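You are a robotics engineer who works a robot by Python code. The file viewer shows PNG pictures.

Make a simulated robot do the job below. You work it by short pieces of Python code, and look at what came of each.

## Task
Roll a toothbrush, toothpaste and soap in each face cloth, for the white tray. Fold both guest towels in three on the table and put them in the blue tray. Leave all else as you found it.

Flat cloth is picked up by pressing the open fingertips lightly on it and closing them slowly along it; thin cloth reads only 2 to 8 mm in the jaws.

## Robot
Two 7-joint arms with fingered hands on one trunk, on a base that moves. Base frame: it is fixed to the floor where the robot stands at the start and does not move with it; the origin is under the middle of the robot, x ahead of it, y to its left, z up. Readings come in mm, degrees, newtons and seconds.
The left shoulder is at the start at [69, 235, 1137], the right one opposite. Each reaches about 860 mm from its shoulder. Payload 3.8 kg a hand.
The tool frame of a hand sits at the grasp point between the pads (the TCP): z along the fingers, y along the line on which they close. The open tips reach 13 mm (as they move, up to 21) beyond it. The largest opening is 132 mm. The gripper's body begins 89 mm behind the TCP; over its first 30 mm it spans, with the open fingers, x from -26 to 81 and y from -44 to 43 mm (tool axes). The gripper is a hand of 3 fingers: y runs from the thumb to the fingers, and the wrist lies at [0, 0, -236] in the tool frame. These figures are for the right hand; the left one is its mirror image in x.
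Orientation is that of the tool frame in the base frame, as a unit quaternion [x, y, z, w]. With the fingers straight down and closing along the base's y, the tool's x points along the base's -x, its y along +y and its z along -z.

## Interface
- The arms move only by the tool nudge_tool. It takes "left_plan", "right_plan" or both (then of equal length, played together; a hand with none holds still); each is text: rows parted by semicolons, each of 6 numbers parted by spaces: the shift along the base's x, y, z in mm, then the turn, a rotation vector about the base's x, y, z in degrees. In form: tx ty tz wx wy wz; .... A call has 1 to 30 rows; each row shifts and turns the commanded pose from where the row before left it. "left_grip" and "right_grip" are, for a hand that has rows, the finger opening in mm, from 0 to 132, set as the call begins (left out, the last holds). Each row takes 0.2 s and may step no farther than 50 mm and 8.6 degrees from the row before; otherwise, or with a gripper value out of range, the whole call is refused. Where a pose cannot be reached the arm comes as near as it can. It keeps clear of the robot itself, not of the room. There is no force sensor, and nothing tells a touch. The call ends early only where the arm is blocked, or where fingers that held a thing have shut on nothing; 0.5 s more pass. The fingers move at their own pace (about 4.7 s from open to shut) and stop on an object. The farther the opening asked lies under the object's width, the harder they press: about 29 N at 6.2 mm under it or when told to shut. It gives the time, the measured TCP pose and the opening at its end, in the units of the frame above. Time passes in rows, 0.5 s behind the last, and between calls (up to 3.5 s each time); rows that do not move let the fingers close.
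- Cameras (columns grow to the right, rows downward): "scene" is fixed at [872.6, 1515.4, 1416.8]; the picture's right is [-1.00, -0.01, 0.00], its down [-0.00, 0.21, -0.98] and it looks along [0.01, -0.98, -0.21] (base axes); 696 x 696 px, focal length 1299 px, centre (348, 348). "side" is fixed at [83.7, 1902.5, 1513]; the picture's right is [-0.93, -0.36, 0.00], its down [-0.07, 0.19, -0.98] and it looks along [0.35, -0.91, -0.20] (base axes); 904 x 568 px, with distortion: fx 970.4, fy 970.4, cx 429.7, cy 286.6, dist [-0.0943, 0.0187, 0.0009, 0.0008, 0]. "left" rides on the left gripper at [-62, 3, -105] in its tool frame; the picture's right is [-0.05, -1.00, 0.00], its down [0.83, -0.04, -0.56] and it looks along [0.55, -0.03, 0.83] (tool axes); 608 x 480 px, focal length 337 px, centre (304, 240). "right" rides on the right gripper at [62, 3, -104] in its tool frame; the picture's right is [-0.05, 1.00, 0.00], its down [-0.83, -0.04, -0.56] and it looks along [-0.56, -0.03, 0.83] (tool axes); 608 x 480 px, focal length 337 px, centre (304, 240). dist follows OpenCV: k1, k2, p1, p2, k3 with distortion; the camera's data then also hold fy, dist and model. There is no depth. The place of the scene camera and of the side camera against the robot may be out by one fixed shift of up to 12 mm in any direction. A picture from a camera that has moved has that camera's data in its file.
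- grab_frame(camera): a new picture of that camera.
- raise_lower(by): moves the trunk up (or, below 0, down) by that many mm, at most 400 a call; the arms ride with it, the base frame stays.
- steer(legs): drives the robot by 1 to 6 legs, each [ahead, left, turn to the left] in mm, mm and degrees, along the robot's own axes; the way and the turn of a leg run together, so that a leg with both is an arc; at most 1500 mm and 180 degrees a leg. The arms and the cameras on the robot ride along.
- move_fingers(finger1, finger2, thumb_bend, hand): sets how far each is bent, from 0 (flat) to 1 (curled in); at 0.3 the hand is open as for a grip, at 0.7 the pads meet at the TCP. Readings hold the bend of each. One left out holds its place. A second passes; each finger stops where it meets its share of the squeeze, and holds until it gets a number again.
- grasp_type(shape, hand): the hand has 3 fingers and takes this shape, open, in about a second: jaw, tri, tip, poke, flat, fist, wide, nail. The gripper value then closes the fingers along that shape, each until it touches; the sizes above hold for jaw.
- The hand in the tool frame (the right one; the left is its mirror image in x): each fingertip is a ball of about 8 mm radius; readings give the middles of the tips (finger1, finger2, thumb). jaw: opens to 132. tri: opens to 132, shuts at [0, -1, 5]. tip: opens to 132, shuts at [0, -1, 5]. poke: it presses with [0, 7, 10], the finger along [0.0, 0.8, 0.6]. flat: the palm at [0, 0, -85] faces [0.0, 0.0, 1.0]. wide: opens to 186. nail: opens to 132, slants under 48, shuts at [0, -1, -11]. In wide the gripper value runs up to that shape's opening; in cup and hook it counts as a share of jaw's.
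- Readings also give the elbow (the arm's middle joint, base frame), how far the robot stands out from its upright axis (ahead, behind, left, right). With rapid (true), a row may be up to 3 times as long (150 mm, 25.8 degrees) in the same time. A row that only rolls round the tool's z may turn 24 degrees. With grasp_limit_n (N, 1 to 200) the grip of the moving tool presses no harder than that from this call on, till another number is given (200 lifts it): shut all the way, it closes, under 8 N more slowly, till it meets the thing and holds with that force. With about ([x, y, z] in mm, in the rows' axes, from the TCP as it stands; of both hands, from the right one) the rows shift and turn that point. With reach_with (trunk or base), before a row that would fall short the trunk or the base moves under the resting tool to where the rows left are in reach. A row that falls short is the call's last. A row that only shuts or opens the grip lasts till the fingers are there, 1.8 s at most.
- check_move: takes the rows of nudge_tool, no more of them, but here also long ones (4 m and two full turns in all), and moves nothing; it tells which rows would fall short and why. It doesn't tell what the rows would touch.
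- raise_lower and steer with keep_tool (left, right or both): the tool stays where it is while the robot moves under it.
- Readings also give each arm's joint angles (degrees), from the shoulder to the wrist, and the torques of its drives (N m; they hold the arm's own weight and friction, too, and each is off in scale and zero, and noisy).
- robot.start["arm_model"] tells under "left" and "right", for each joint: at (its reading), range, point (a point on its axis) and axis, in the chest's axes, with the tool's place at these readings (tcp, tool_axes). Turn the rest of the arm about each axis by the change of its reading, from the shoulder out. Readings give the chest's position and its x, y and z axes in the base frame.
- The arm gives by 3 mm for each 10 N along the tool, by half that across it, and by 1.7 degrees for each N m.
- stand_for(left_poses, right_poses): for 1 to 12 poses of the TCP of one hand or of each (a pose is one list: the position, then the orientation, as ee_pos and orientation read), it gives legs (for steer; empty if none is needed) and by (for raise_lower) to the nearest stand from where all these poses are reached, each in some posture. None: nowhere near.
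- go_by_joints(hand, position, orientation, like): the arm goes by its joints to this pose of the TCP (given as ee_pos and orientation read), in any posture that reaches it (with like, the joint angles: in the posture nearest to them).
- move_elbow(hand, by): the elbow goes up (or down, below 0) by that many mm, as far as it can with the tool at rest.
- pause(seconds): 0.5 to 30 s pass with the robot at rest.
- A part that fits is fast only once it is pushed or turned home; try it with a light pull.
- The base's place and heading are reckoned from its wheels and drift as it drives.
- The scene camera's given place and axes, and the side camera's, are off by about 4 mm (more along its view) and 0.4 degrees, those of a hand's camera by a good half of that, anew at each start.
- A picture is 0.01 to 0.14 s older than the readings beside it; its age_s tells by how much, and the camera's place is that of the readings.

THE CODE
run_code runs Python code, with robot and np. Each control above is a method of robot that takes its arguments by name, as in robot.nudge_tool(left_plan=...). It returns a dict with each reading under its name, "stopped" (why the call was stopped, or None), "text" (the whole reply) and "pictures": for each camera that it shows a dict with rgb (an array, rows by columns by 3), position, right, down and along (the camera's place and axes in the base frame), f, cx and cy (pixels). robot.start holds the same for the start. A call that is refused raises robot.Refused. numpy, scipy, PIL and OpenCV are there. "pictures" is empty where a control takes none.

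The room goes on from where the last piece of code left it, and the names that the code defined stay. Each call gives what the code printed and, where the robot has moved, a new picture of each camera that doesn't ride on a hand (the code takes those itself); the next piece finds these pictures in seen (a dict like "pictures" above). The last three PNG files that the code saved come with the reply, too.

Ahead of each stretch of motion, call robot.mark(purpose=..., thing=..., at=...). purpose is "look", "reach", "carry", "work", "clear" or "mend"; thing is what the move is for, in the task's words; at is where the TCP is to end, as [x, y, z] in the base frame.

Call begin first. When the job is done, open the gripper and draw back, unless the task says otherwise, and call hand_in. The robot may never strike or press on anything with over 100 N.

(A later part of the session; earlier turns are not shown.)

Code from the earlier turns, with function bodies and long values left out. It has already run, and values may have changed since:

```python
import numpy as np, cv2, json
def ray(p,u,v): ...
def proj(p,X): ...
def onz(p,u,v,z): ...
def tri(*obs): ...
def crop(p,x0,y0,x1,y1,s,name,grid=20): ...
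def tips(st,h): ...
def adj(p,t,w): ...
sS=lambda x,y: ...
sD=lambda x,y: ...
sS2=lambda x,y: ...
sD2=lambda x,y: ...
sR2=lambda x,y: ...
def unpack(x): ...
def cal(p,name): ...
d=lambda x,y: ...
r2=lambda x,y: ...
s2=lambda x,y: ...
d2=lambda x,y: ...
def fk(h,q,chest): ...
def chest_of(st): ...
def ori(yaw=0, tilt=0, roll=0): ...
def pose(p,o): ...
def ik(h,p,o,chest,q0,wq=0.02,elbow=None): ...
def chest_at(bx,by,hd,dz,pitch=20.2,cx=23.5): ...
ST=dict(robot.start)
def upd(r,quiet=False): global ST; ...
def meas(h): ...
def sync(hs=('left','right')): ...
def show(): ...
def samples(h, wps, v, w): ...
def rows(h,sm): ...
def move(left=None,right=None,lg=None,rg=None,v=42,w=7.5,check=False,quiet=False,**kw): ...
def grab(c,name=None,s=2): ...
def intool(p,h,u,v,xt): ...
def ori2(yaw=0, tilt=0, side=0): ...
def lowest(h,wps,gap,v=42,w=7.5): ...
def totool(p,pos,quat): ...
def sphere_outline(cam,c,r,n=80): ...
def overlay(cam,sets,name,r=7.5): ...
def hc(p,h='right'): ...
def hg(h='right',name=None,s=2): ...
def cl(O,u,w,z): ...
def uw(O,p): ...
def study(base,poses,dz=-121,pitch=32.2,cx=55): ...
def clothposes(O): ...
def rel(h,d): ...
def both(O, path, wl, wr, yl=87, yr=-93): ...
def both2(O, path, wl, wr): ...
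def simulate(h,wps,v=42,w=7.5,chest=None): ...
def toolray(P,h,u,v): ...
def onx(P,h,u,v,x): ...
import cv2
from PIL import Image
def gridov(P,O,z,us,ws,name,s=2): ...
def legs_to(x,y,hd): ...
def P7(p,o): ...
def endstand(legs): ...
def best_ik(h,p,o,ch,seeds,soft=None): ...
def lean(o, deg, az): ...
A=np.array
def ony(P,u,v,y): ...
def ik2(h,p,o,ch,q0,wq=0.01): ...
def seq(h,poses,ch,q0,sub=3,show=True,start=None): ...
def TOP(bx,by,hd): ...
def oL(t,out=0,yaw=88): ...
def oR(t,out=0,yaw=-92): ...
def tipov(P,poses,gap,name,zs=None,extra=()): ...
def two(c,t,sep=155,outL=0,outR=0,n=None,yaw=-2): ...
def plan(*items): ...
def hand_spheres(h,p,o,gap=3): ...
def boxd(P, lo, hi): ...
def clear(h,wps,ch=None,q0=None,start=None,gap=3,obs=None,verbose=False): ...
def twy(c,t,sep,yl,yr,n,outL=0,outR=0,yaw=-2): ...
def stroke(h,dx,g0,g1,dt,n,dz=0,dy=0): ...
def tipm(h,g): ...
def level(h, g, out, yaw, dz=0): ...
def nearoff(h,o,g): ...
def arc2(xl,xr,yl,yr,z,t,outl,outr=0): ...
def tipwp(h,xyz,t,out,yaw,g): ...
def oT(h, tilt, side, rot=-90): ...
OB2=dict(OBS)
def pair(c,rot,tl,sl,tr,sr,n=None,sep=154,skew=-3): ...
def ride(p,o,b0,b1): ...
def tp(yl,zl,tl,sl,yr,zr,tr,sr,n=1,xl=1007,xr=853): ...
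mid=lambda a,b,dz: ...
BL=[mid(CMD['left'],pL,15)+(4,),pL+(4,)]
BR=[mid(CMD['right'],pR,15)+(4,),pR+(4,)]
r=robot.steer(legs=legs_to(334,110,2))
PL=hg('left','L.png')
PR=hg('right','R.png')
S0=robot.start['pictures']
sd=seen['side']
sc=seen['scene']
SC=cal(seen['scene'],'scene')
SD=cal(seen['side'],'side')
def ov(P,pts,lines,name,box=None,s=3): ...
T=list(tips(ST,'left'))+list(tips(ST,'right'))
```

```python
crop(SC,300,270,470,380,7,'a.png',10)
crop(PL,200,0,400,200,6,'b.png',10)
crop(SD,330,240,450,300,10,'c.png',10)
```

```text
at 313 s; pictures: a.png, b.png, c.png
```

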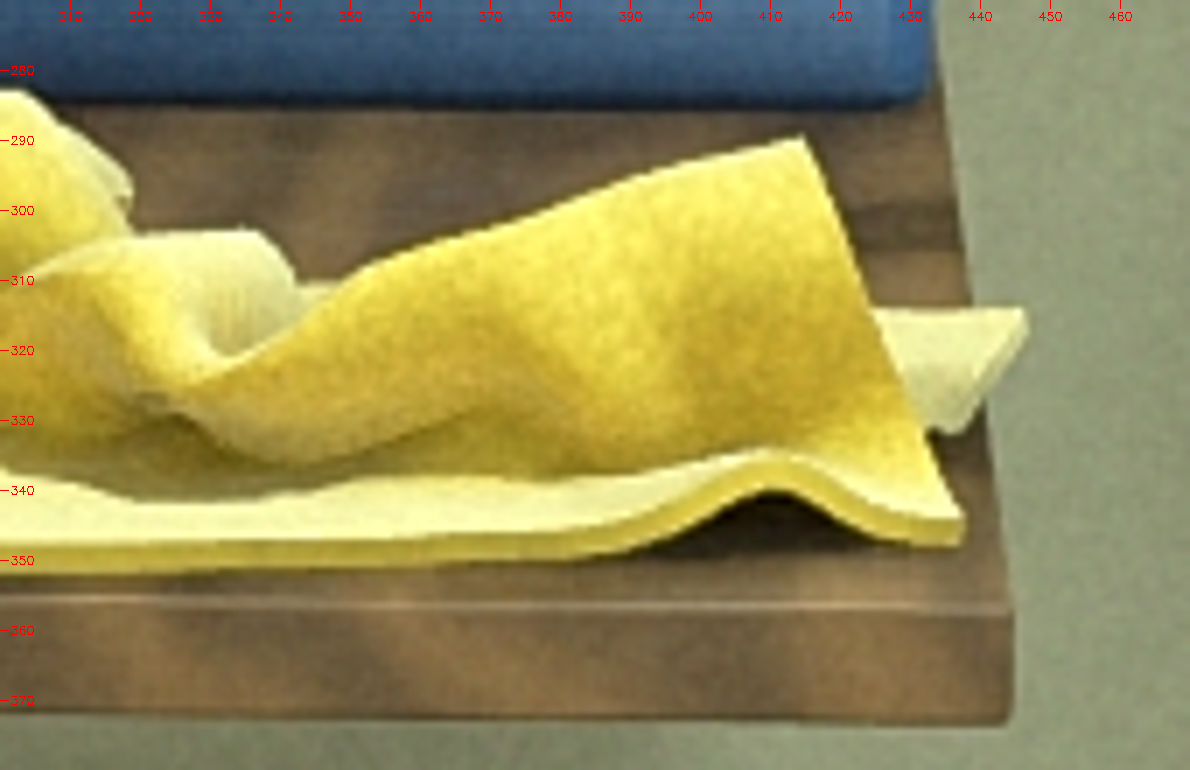

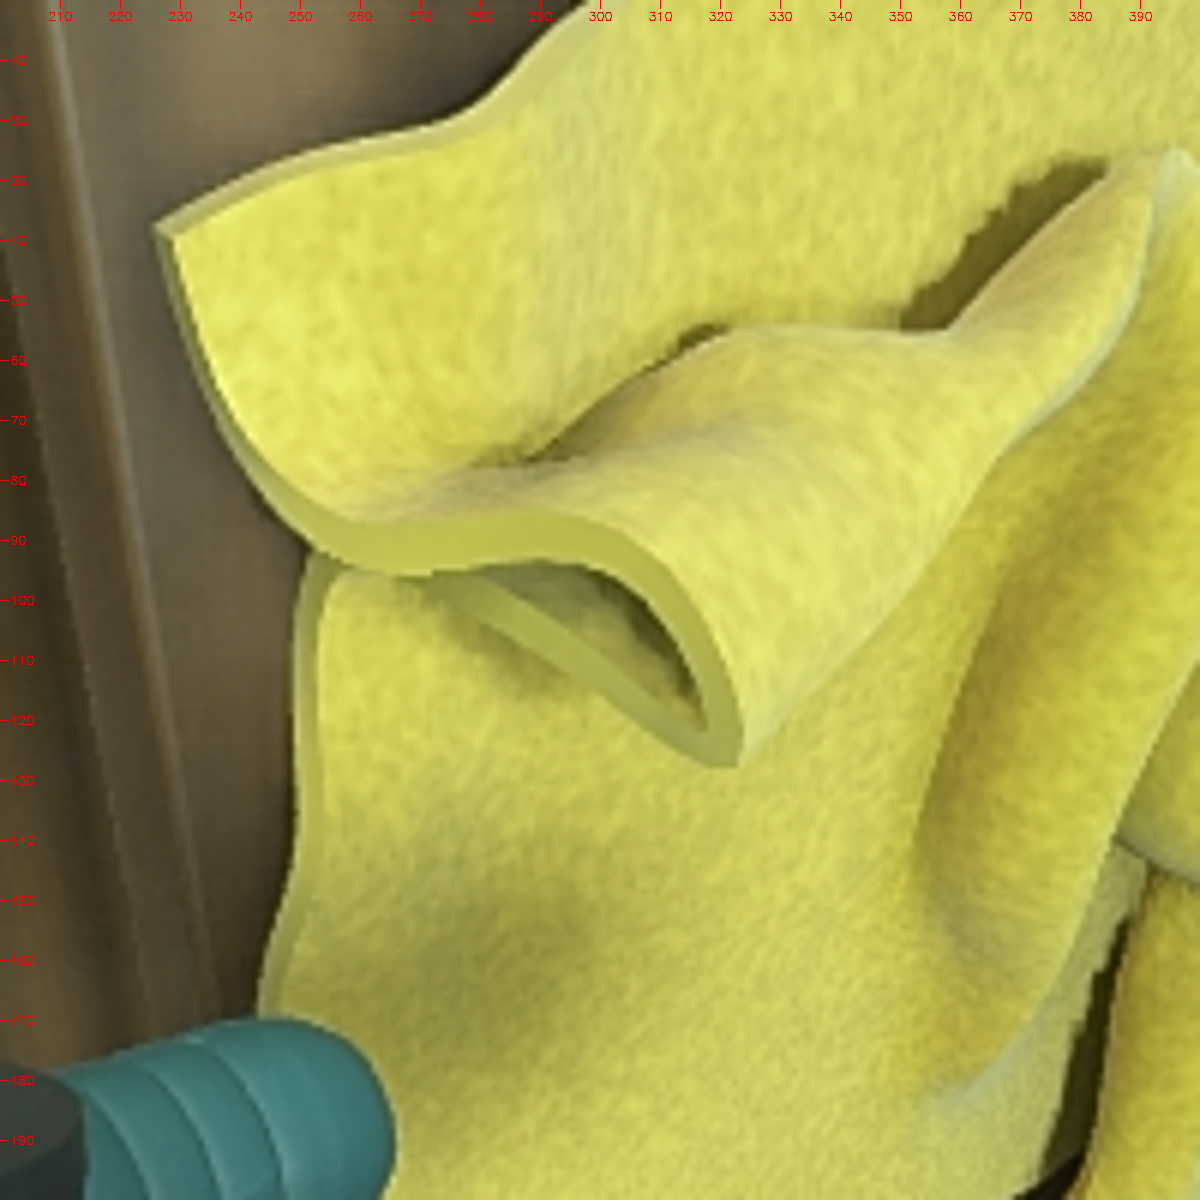

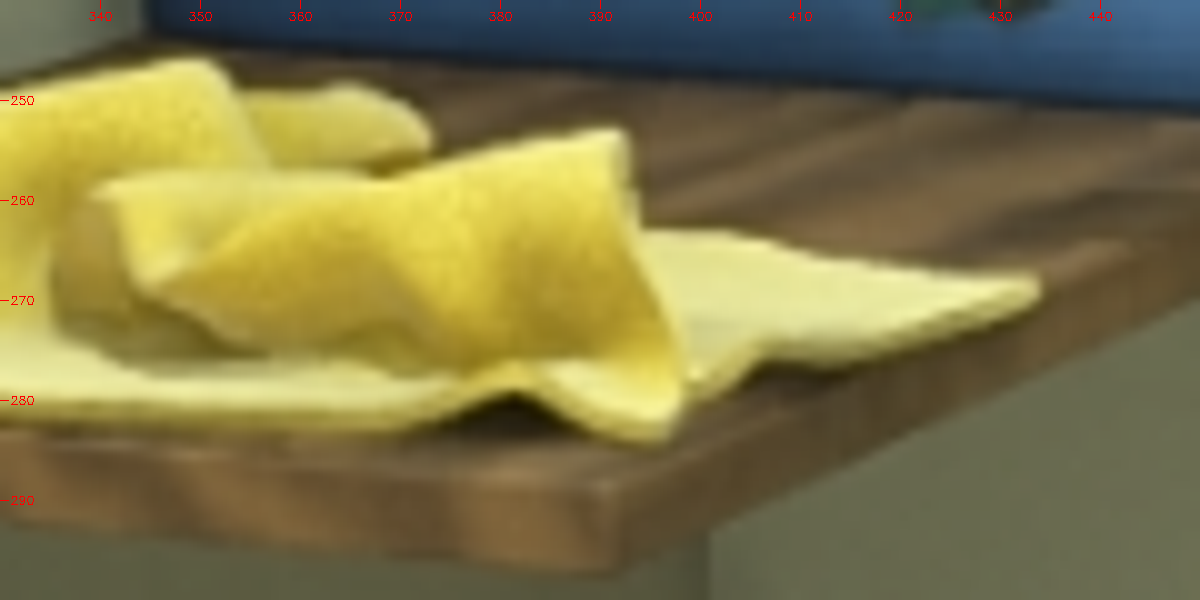

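```python
print('NL corner',tri((PL,228.5,38.5),(SC,437,343.5)), onz(PL,228.5,38.5,1134))
print('fold top',tri((PL,323,124),(SC,414.5,290)), tri((SD,391.5,253),(SC,414.5,290)))
print('NR corner',tri((PR,235,119),(SC,446,314)), tri((SD,433,268),(SC,446,314)))
for uv in [(232,54),(238,69),(246,80),(254,85)]: print('edge',uv,np.round(onz(PL,*uv,1135)),np.round(onz(PL,*uv,1142)))
for uv in [(250,29),(270,24),(283,19),(298,2)]: print('left edge',uv,np.round(onz(PL,*uv,1135)),np.round(onz(PL,*uv,1143)))
for uv in [(255,97),(253,120),(252,145),(246,168)]: print('near edge R part',uv,np.round(onz(PL,*uv,1135)),np.round(onz(PL,*uv,1142)))
for uv in [(208,0),(220,90),(236,165)]: print('shelf edge',uv,np.round(onz(PL,*uv,1130)))
for uv in [(232,2),(233,60),(235,119),(270,122),(320,121),(360,115),(405,105)]: print('R',uv,np.round(onz(PR,*uv,1135)),np.round(onz(PR,*uv,1141)))
for uv in [(222,2),(246,125),(275,290)]: print('shelf edge',uv,np.round(onz(PR,*uv,1130)))
print('shelf corner',np.round(onz(SC,444,356.5,1130)),tri((SC,444,356.5),(SD,391,288.5)))
print(np.round(tipm('left',60),1),np.round(tipm('left',30),1),np.round(tipm('left',2),1))
```

```text
NL corner (array([ 804.1,  215. , 1134.8]), [array([0.3, 0. ]), array([0.1, 0. ])]) [ 804.3  214.8 1134. ]
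fold top (array([ 826.6,  180.1, 1184.7]), [array([0.1, 0. ]), array([-0.,  0.])]) (array([ 826.8,  184.1, 1185.2]), [array([ 0.1, -0.2]), array([-0. ,  0.2])])
NR corner (array([ 785. ,   56.7, 1135.8]), [array([ 1.2, -0. ]), array([0.5, 0.2])]) (array([ 786. ,   62.1, 1136.9]), [array([ 0.1, -0.2]), array([-0. ,  0.2])])
edge (232, 54) [ 804.  208. 1135.] [ 801.  210. 1142.]
edge (238, 69) [ 806.  200. 1135.] [ 803.  202. 1142.]
edge (246, 80) [ 810.  193. 1135.] [ 807.  196. 1142.]
edge (254, 85) [ 815.  188. 1135.] [ 811.  192. 1142.]
left edge (250, 29) [ 817.  217. 1135.] [ 813.  219. 1143.]
left edge (270, 24) [ 830.  217. 1135.] [ 825.  220. 1143.]
left edge (283, 19) [ 839.  218. 1135.] [ 833.  220. 1143.]
left edge (298, 2) [ 849.  224. 1135.] [ 843.  226. 1143.]
near edge R part (255, 97) [ 815.  181. 1135.] [ 811.  185. 1142.]
near edge R part (253, 120) [ 811.  168. 1135.] [ 808.  172. 1142.]
near edge R part (252, 145) [ 808.  152. 1135.] [ 804.  156. 1142.]
near edge R part (246, 168) [ 801.  137. 1135.] [ 797.  142. 1142.]
shelf edge (208, 0) [ 799.  232. 1130.]
shelf edge (220, 90) [ 796.  189. 1130.]
shelf edge (236, 165) [ 796.  138. 1130.]
R (232, 2) [ 798.  114. 1135.] [ 794.  113. 1141.]
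R (233, 60) [ 791.   87. 1135.] [ 788.   87. 1141.]
R (235, 119) [ 785.   57. 1135.] [ 782.   58. 1141.]
R (270, 122) [ 808.   50. 1135.] [ 805.   51. 1141.]
R (320, 121) [ 849.   41. 1135.] [ 844.   43. 1141.]
R (360, 115) [ 889.   36. 1135.] [ 883.   38. 1141.]
R (405, 105) [ 944.   33. 1135.] [ 936.   35. 1141.]
shelf edge (222, 2) [ 794.  115. 1130.]
shelf edge (246, 125) [ 794.   51. 1130.]
shelf edge (275, 290) [ 789.  -81. 1130.]
shelf corner [ 799.  255. 1130.] (array([ 799.1,  252.5, 1129.5]), [array([-0. , -0.1]), array([ 0.1, -0. ])])
[[-12.   38.    5. ]
 [ 12.   38.    5.6]
 [  0.  -38.5   4.7]] [[-12.   23.    5. ]
 [ 12.   23.    5.6]
 [  0.  -23.5   4.7]] [[-12.    9.    5. ]
 [ 12.    9.    5.6]
 [  0.   -9.5   4.7]]
at 313 s; pictures: none, as the robot has not moved
```

```python
def faroff(h,o,g):
    w=o.apply(tipm(h,g)); fr=w[w[:,0]>w[:,0].mean()] if h=='right' else w[2:3]
    if h=='right': fr=w[:2]
    return A([fr[:,0].mean(),fr[:,1].mean(),fr[:,2].min()])
def farwp(h,xyz,t,out,yaw,g,n=1):
    o=(oL if h=='left' else oR)(t,out,yaw); return (A(xyz,float)-faroff(h,o,g),o,n)
g=60
YL=[farwp('left',(826,222,1200),43,16,88,g,4),farwp('left',(832,216,1160),45,18,88,g,2),farwp('left',(833,209,1144),45,18,88,g,1),farwp('left',(833,208.5,1139),45,18,88,g,1)]
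YR=[farwp('right',(815,76,1200),43,3,-92,g,4),farwp('right',(821,83,1160),45,2,-92,g,2),farwp('right',(822,85,1144),45,2,-92,g,1),farwp('right',(822,85,1138.5),45,2,-92,g,1)]
DL=[farwp('left',(800,233,1139),45,16,88,g,6)]
DR=[farwp('right',(795,38,1138.5),45,2,-92,g,6)]
clear('left',YL+DL,gap=60,obs=OB2); clear('right',YR+DR,gap=60,obs=OB2)
for w,h in ((YL[-1],'left'),(YR[-1],'right')): print(np.round(w[0]+w[1].apply(tipm(h,g))))
def handgap(l,r,gl,gr):
    a=hand_spheres('left',l[0],l[1],gl); b=hand_spheres('right',r[0],r[1],gr)
    return min(np.linalg.norm(c-d)-r1-r2 for c,r1 in a for d,r2 in b)
print([round(handgap(l,r,60,60)) for l,r in zip(YL+DL,YR+DR)])
move(left=YL+DL,right=YR+DR,check=True)
```

```text
l [ 795.  224. 1177.] step 20/1.7 e 0.0 m 14 [ 113.   80.  -77.  130. -101.   63.   78.] el [ 542.  577. 1332.] {'shelf': 19, 'yel': 3}
  l [ 802.  218. 1136.] step 21/1.4 e 0.0 m 11 [ 104.   79.  -75.  133. -112.   59.   82.] el [ 554.  582. 1302.] {'shelf': 9, 'yel': -8}
  l [ 803.  211. 1120.] step 17/0.0 e 0.0 m 10 [  99.   76.  -73.  134. -116.   61.   84.] el [ 566.  578. 1288.] {'shelf': 4, 'yel': -9}
  l [ 803.  211. 1115.] step 5/0.0 e 0.0 m 10 [  96.   76.  -69.  134. -117.   63.   83.] el [ 570.  579. 1276.] {'shelf': -1, 'yel': -9}
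  l [ 770.  235. 1115.] step 7/0.3 e 0.0 m 4 [  60.   54.  -20.  140. -121.   99.   67.] el [ 595.  552. 1104.] {'shelf': -1, 'yel': -9}
  r [ 783.   77. 1179.] step 20/1.5 e 0.0 m 25 [130.  51. -87. 119.  80. -79.  99.] el [ 592. -224. 1399.] {'shelf': 30, 'yel': 12}
  r [ 790.   84. 1137.] step 21/1.1 e 0.0 m 23 [127.  47. -90. 121.  72. -78. 106.] el [ 609. -207. 1383.] {'shelf': 18, 'yel': -8}
  r [ 791.   86. 1121.] step 16/0.0 e 0.0 m 22 [126.  46. -91. 122.  70. -78. 108.] el [ 615. -203. 1376.] {'shelf': 5, 'yel': -9}
  r [ 791.   86. 1116.] step 6/0.0 e 0.0 m 22 [125.  45. -92. 122.  69. -78. 109.] el [ 617. -202. 1373.] {'shelf': 0, 'yel': -9}
  r [ 764.   39. 1116.] step 9/0.0 e 0.0 m 12 [126.  54. -92. 132.  69. -78. 110.] el [ 597. -247. 1378.] {'shelf': 0, 'yel': -9}
[[ 783.  221. 1082.]
 [ 777.  199. 1086.]
 [ 833.  208. 1139.]]
[[ 822.   97. 1139.]
 [ 822.   73. 1138.]
 [ 767.   87. 1086.]]
[56, 46, 37, 36, 103]
14 rows: every row is in reach
left fingertips at the last pose, as now bent (base frame): [[759.0, 247.0, 1090.0], [754.0, 224.0, 1095.0], [792.0, 234.0, 1130.0]]
right fingertips at the last pose, as now bent (base frame): [[786.0, 50.0, 1130.0], [785.0, 26.0, 1129.0], [749.0, 40.0, 1094.0]]
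at 313 s; pictures: scene, side
```

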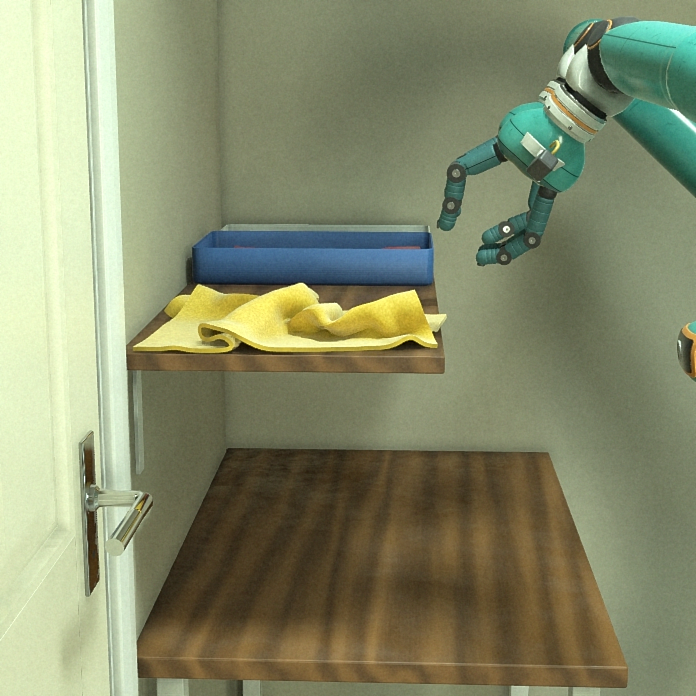

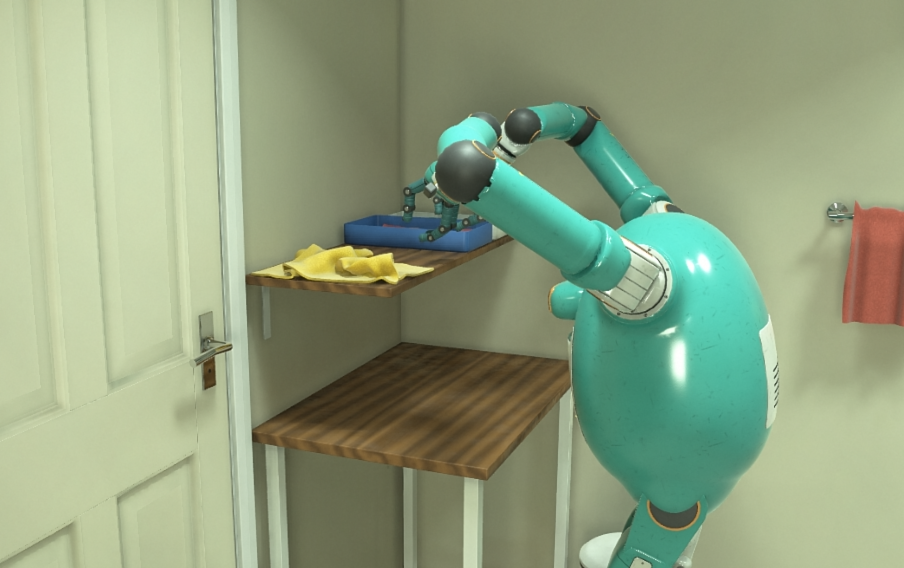

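```python
robot.mark(purpose='reach',thing='yellow guest towel, near corners',at=[803,211,1115])
r=robot.steer(legs=[[-35,0,0]]); print(r['stopped']); upd(r); sync()
YL[0]=YL[0][:2]+(3,); YR[0]=YR[0][:2]+(3,)
clear('left',YL+DL,gap=60,obs=OB2); clear('right',YR+DR,gap=60,obs=OB2)
if not r['stopped']:
    r=move(left=YL[:2],right=YR[:2],lg=60,rg=60)
    PL=hg('left'); PR=hg('right')
    tipov(PL,{'left':YL[-1][:2]},60,'L.png'); tipov(PR,{'right':YR[-1][:2]},60,'R.png')
    print(np.round(tips(ST,'left')),np.round(tips(ST,'right')))
```

```text
None
t 314.9 stopped None base [297.8, 109.9, -0.9] chest [280.7, 108.7, 1181.3]
left [ 738.   181.  1239.6] err [-33.5   1.1  -1.4] [-0.   0.   0.1] gap 34.2 q [125.2, 69.1, -74.6, 119.8, -86.2, 75.7, 75.8] elb [530.0, 522.9, 1379.0]
right [ 721.7   39.2 1239.3] err [-33.6   1.3  -1.3] [-0.2  0.2  0. ] gap 34.7 q [134.2, 60.5, -81.3, 117.7, 94.6, -82.0, 90.2] elb [520.1, -266.0, 1415.2]
  l [ 795.  224. 1177.] step 32/2.3 e 0.0 m 20 [ 112.   77.  -79.  124. -101.   60.   73.] el [ 521.  569. 1330.] {'shelf': 19, 'yel': 3}
  l [ 802.  218. 1136.] step 21/1.4 e 0.0 m 17 [ 107.   77.  -80.  127. -111.   55.   78.] el [ 529.  573. 1309.] {'shelf': 9, 'yel': -8}
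  l [ 803.  211. 1120.] step 17/0.0 e 0.0 m 17 [ 105.   75.  -81.  127. -115.   55.   81.] el [ 537.  568. 1302.] {'shelf': 4, 'yel': -9}
  l [ 803.  211. 1115.] step 5/0.0 e 0.0 m 17 [ 104.   75.  -81.  127. -116.   55.   82.] el [ 539.  568. 1300.] {'shelf': -1, 'yel': -9}
  l [ 770.  235. 1115.] step 7/0.3 e 0.0 m 9 [  97.   79.  -72.  135. -116.   61.   82.] el [ 519.  591. 1284.] {'shelf': -1, 'yel': -9}
  r [ 783.   77. 1179.] step 31/2.0 e 0.0 m 31 [128.  50. -88. 113.  79. -77.  94.] el [ 566. -221. 1390.] {'shelf': 30, 'yel': 12}
  r [ 790.   84. 1137.] step 21/1.1 e 0.0 m 29 [125.  47. -91. 115.  71. -76. 101.] el [ 582. -207. 1373.] {'shelf': 18, 'yel': -8}
  r [ 791.   86. 1121.] step 16/0.0 e 0.0 m 28 [124.  45. -92. 116.  69. -76. 103.] el [ 588. -203. 1366.] {'shelf': 5, 'yel': -9}
  r [ 791.   86. 1116.] step 6/0.0 e 0.0 m 28 [123.  45. -92. 116.  68. -76. 103.] el [ 589. -203. 1364.] {'shelf': 0, 'yel': -9}
  r [ 764.   39. 1116.] step 9/0.0 e 0.0 m 18 [124.  54. -93. 126.  67. -76. 105.] el [ 569. -249. 1368.] {'shelf': 0, 'yel': -9}
t 316.9 stopped None base [297.7, 109.9, -0.9] chest [279.6, 108.5, 1181.0]
left [ 801.   218.9 1135. ] err [-0.9  0.5 -0.6] [-0. -0. -0.] gap 59.3 q [107.0, 76.8, -80.9, 126.6, -111.4, 54.7, 78.4] elb [526.9, 573.1, 1309.0]
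right [ 789.9   83.6 1137.5] err [-0.3 -0.3  0.1] [ 0.1 -0.   0.1] gap 60.0 q [125.6, 46.6, -91.5, 115.2, 71.3, -75.7, 100.8] elb [579.9, -206.9, 1374.0]
[[ 781.  230. 1102.]
 [ 775.  206. 1107.]
 [ 831.  218. 1161.]] [[ 820.   94. 1161.]
 [ 820.   70. 1161.]
 [ 765.   85. 1107.]]
at 317 s; pictures: scene, side, L.png, R.png
```

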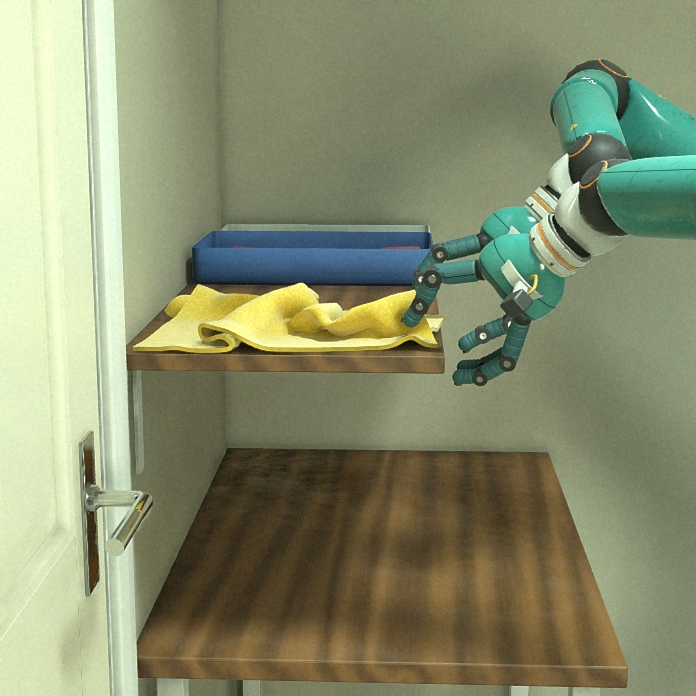

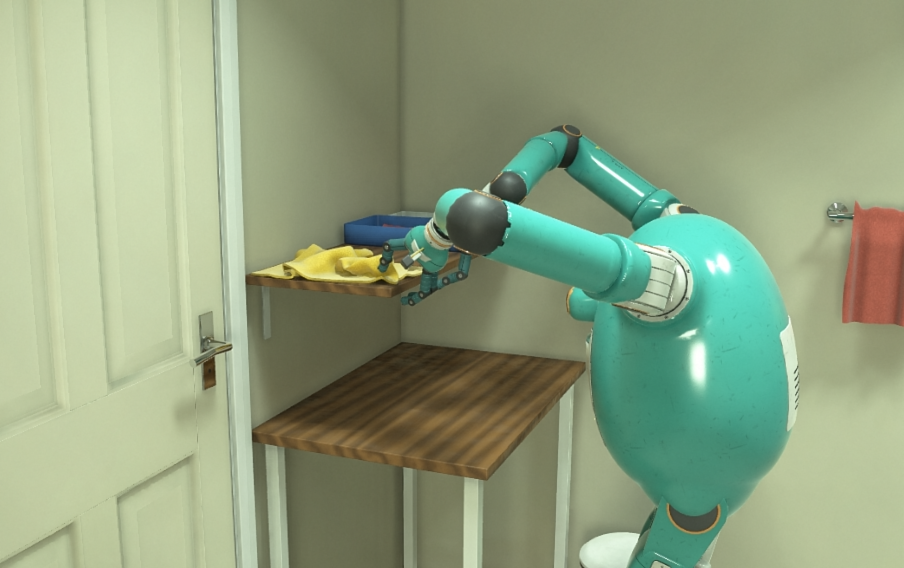

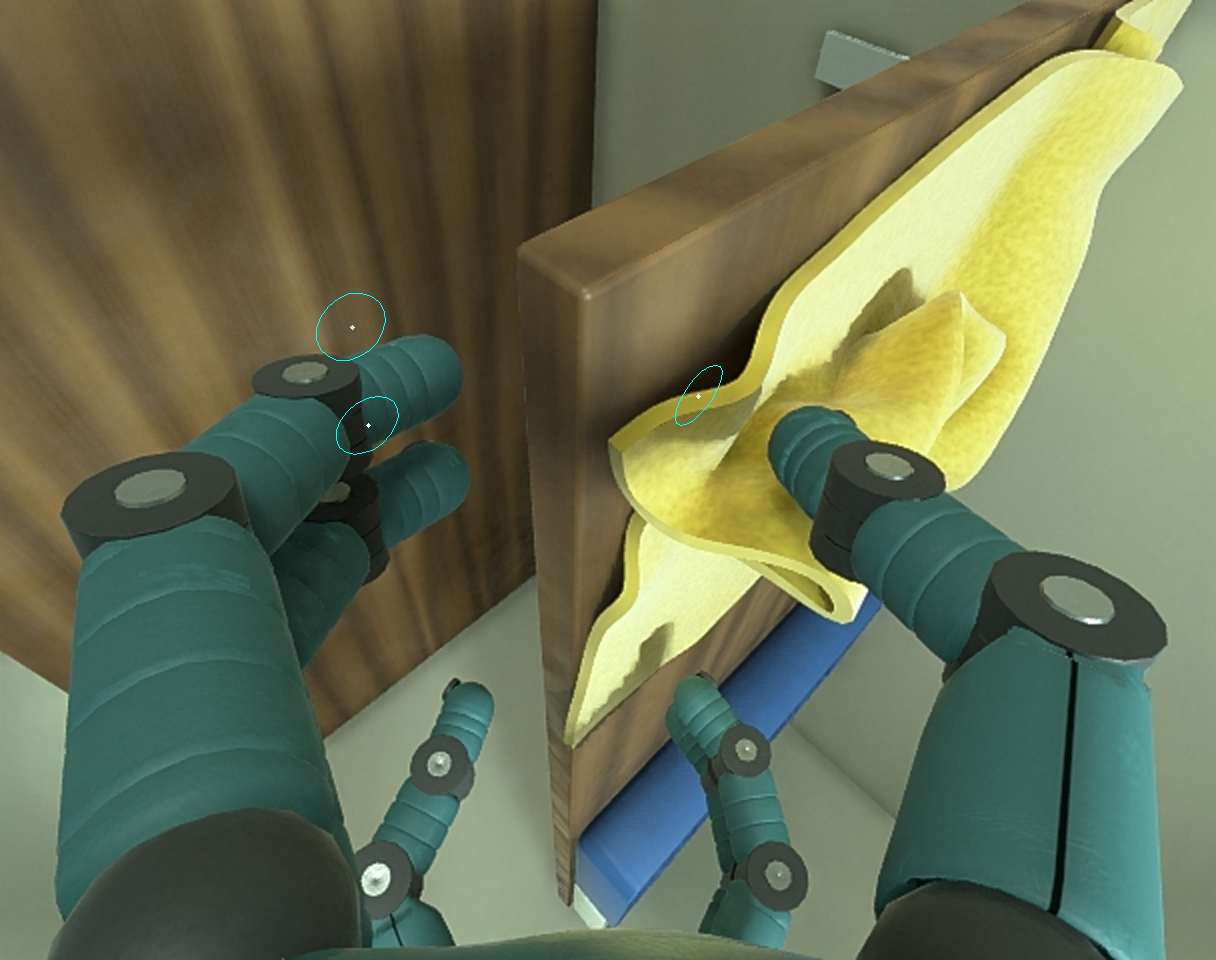

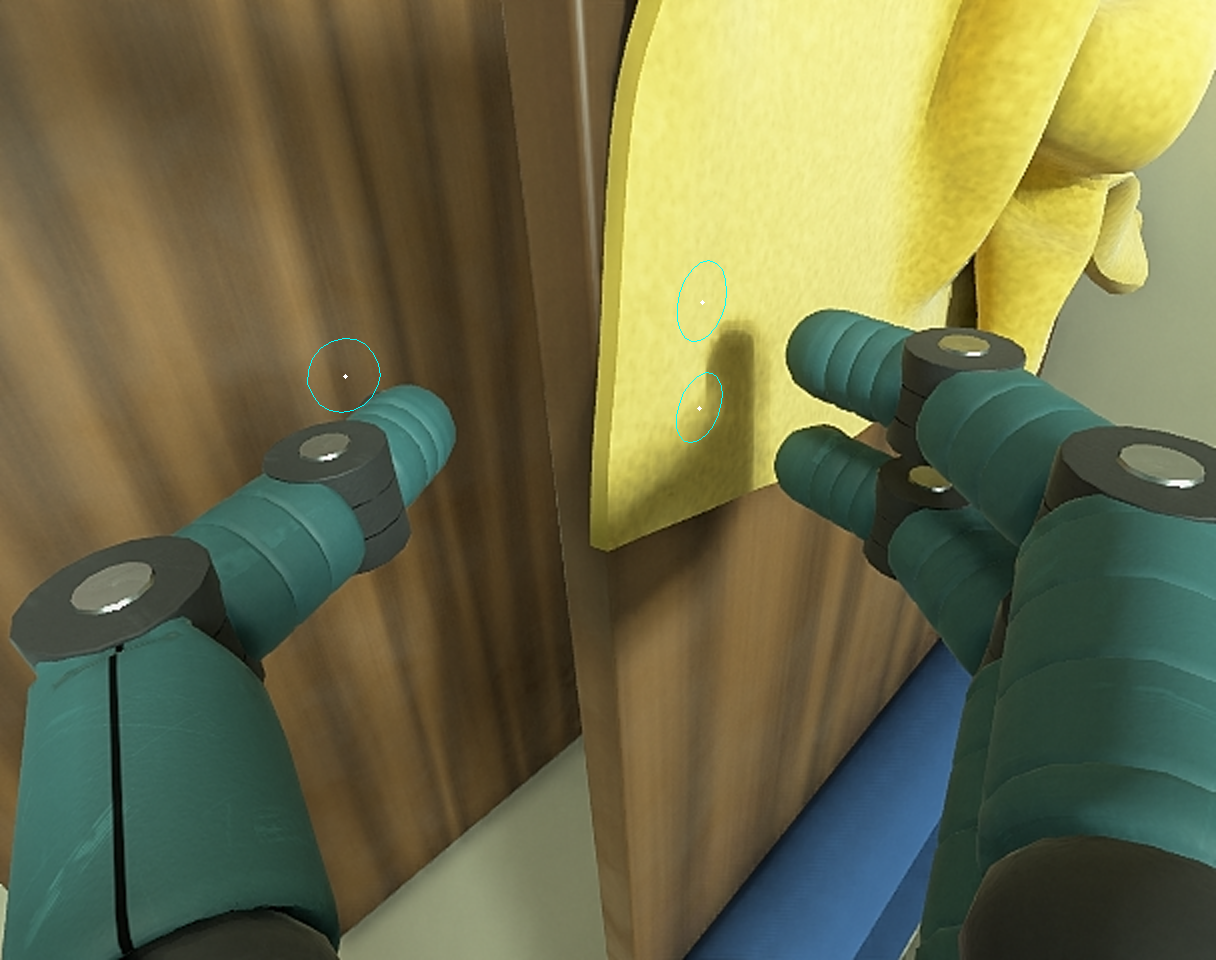

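```python
print('shelf corner',np.round(onz(PL,292.5,147,1130),1),'NL corner',np.round(onz(PL,311,225,1134.5),1))
for uv in [(292,200),(291,300),(288,400)]: print('shelf edge',np.round(onz(PL,*uv,1130),1))
for uv in [(335,211),(355,203),(375,198),(385,175),(400,150)]: print('left edge top',uv,np.round(ony(PL,*uv,217),1))
print('NR corner',np.round(onz(PR,303.5,274,1136),1))
for uv in [(291,40),(307,330)]: print('shelf edge',np.round(onz(PR,*uv,1130),1))
```

```text
shelf corner [ 797.8  254.6 1130. ] NL corner [ 803.5  217.  1134.5]
shelf edge [ 797.6  231.9 1130. ]
shelf edge [ 796.7  155.8 1130. ]
shelf edge [ 791.1  -68.  1130. ]
left edge top (335, 211) [ 815.8  217.  1136. ]
left edge top (355, 203) [ 825.1  217.  1138.7]
left edge top (375, 198) [ 833.4  217.  1142.6]
left edge top (385, 175) [ 847.9  217.  1136.9]
left edge top (400, 150) [ 867.3  217.  1131.1]
NR corner [ 785.8   58.4 1136. ]
shelf edge [ 795.3  137.9 1130. ]
shelf edge [ 789.7   18.5 1130. ]
at 317 s; pictures: none, as the robot has not moved
```

```python
robot.mark(purpose='work',thing='yellow guest towel, slide its near edge over the shelf front',at=[770,235,1115])
r=move(left=YL[2:],right=YR[2:])
print(np.round(tips(ST,'left'),1),np.round(tips(ST,'right'),1))
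PL=hg('left','L.png'); PR=hg('right','R.png')
```

```text
t 317.8 stopped None base [297.7, 109.9, -0.9] chest [279.1, 108.6, 1181.1]
left [ 802.3  211.7 1114.9] err [-0.6  0.8  0.3] [-0.1 -0.   0.1] gap 60.7 q [104.5, 74.8, -81.4, 127.1, -116.1, 54.5, 81.6] elb [537.0, 568.1, 1300.1]
right [ 790.2   85.6 1116.3] err [-1.  -0.3  0.4] [ 0.1 -0.3 -0. ] gap 61.4 q [123.5, 45.3, -92.5, 116.1, 68.0, -75.5, 103.5] elb [588.1, -203.1, 1364.0]
[[ 781.9  223.  1081.6]
 [ 775.9  198.8 1086.6]
 [ 832.5  209.  1140.8]] [[ 821.4   96.2 1141. ]
 [ 821.7   73.  1140.6]
 [ 765.4   86.9 1085.8]]
at 318 s; pictures: scene, side, L.png, R.png
```

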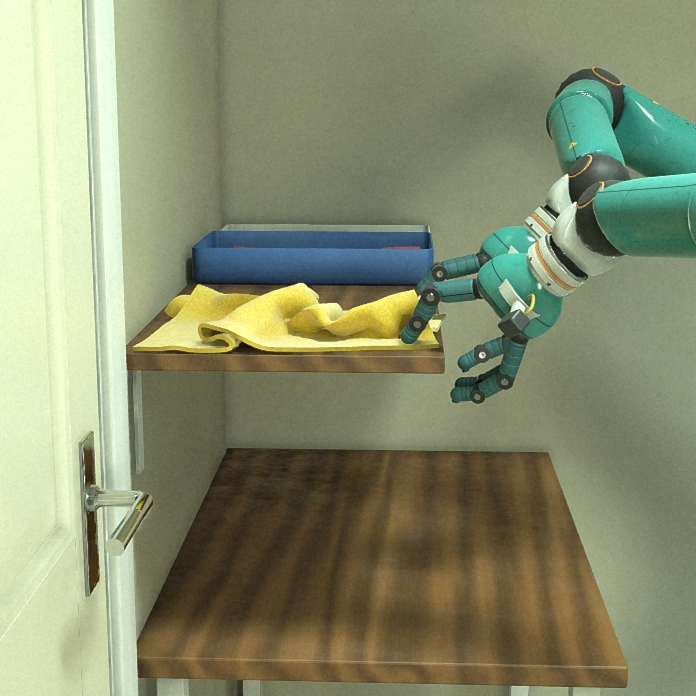

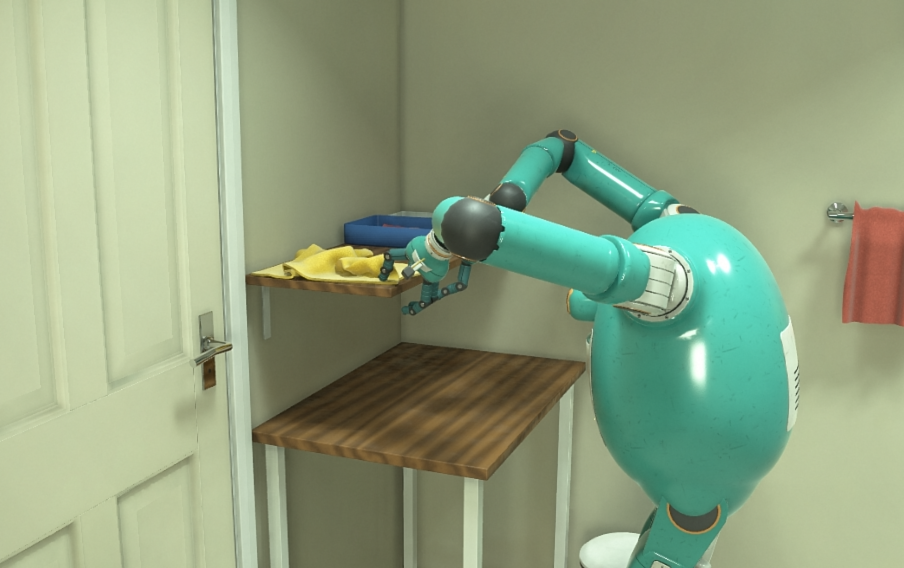

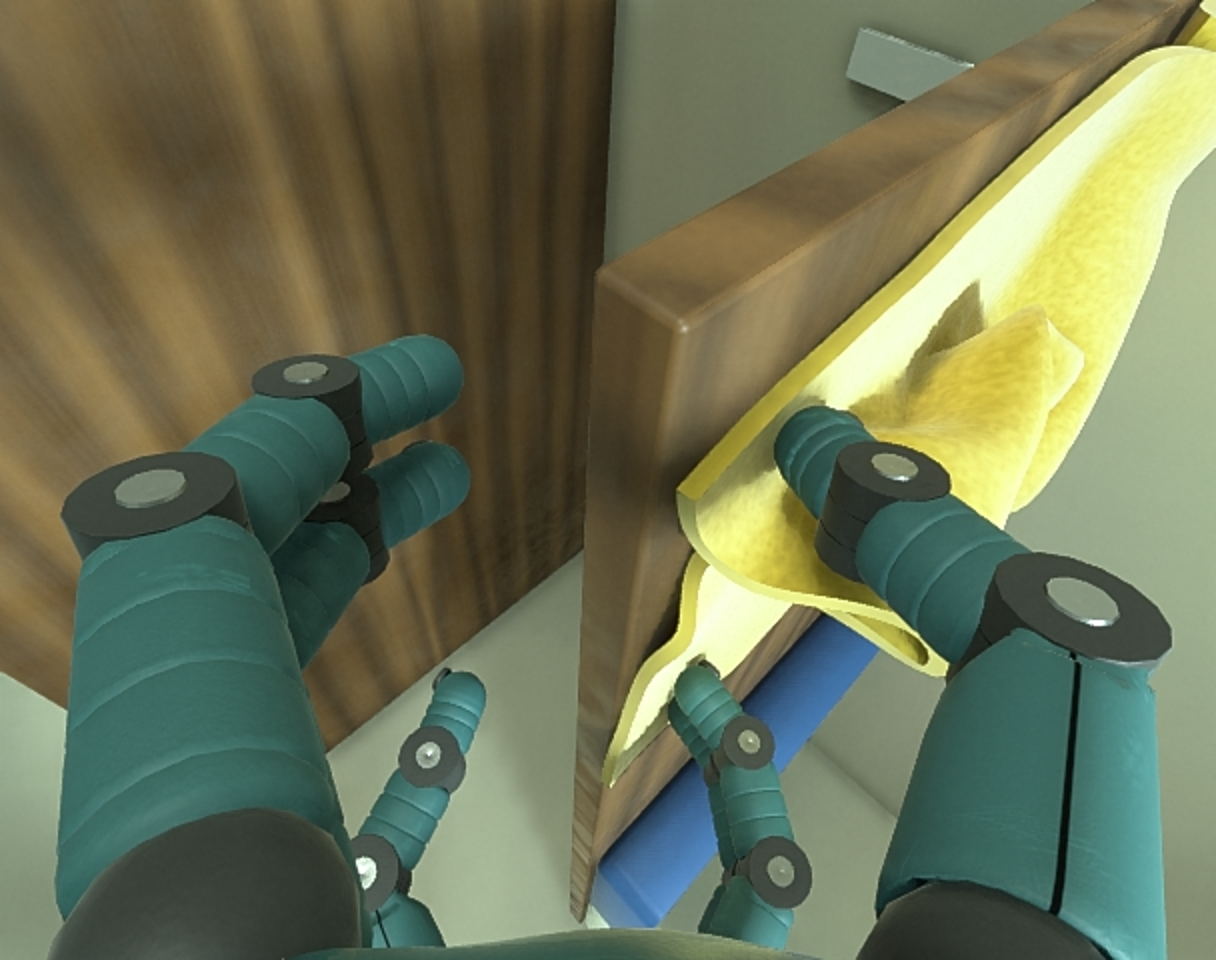

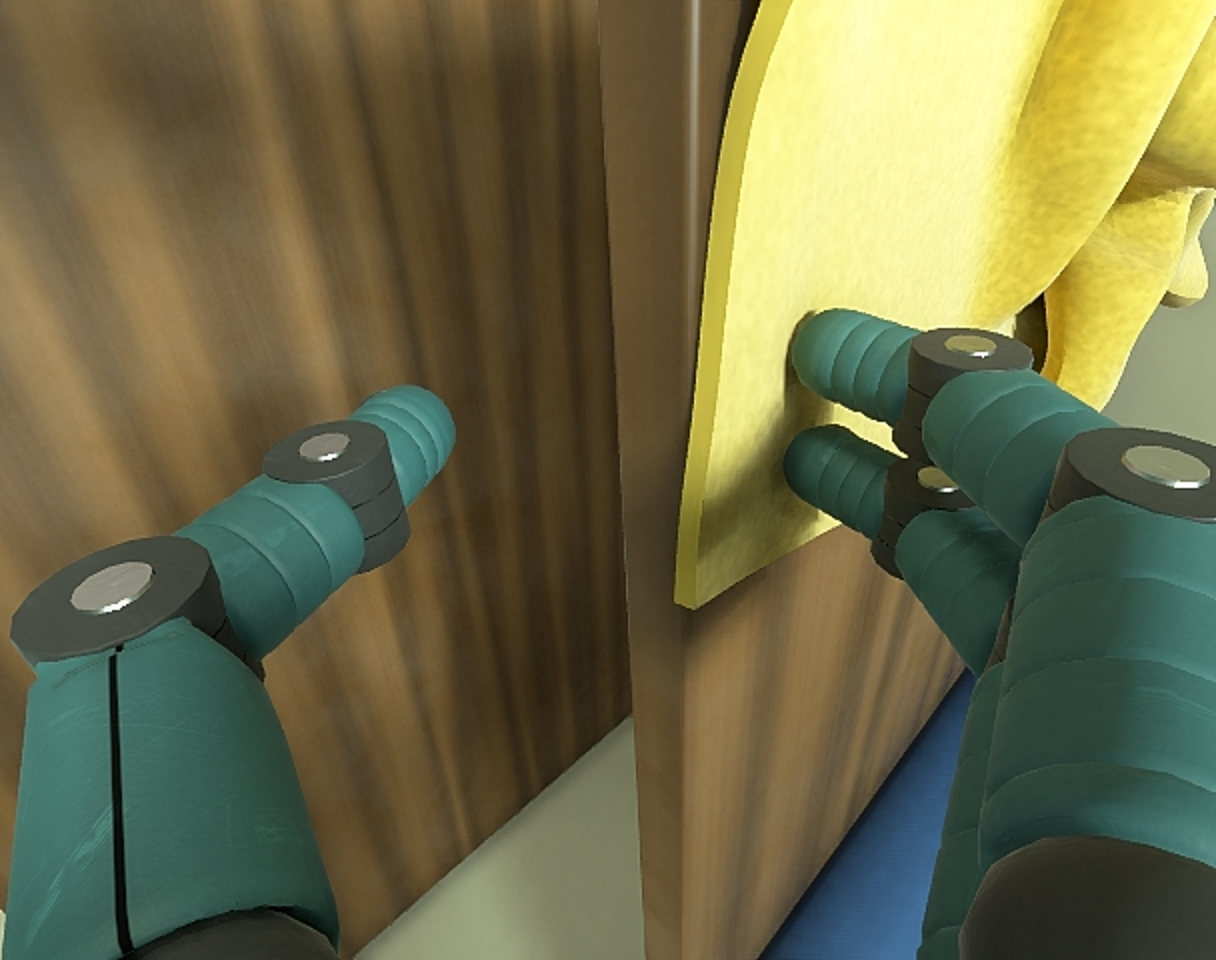

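```python
DL=[farwp('left',(830,210,1138),45,18,88,60,1),farwp('left',(800,232,1138),45,16,88,60,6)]
DR=[farwp('right',(820,81,1138),45,2,-92,60,1),farwp('right',(795,38,1138),45,2,-92,60,6)]
r=move(left=DL,right=DR)
print(np.round(tips(ST,'left'),1),np.round(tips(ST,'right'),1))
PL=hg('left','L.png'); PR=hg('right','R.png')
```

```text
t 319.7 stopped None base [297.7, 109.9, -0.9] chest [277.8, 108.8, 1182.4]
left [ 769.4  234.7 1114.4] err [-0.5  0.4  0.7] [-0.2 -0.5 -0.1] gap 60.4 q [103.9, 80.0, -80.5, 134.6, -117.1, 57.4, 84.1] elb [511.9, 587.0, 1302.9]
right [ 763.    39.2 1116.6] err [-1.2  0.3  1.2] [ 0.  -0.4  0.2] gap 59.8 q [123.1, 54.1, -92.9, 126.4, 66.8, -75.9, 104.9] elb [566.9, -248.9, 1368.0]
[[ 749.   246.3 1081.2]
 [ 743.5  221.9 1085.6]
 [ 799.4  232.1 1140.5]] [[ 793.3   50.5 1141. ]
 [ 794.    26.4 1139.7]
 [ 738.3   40.3 1086.1]]
at 320 s; pictures: scene, side, L.png, R.png
```

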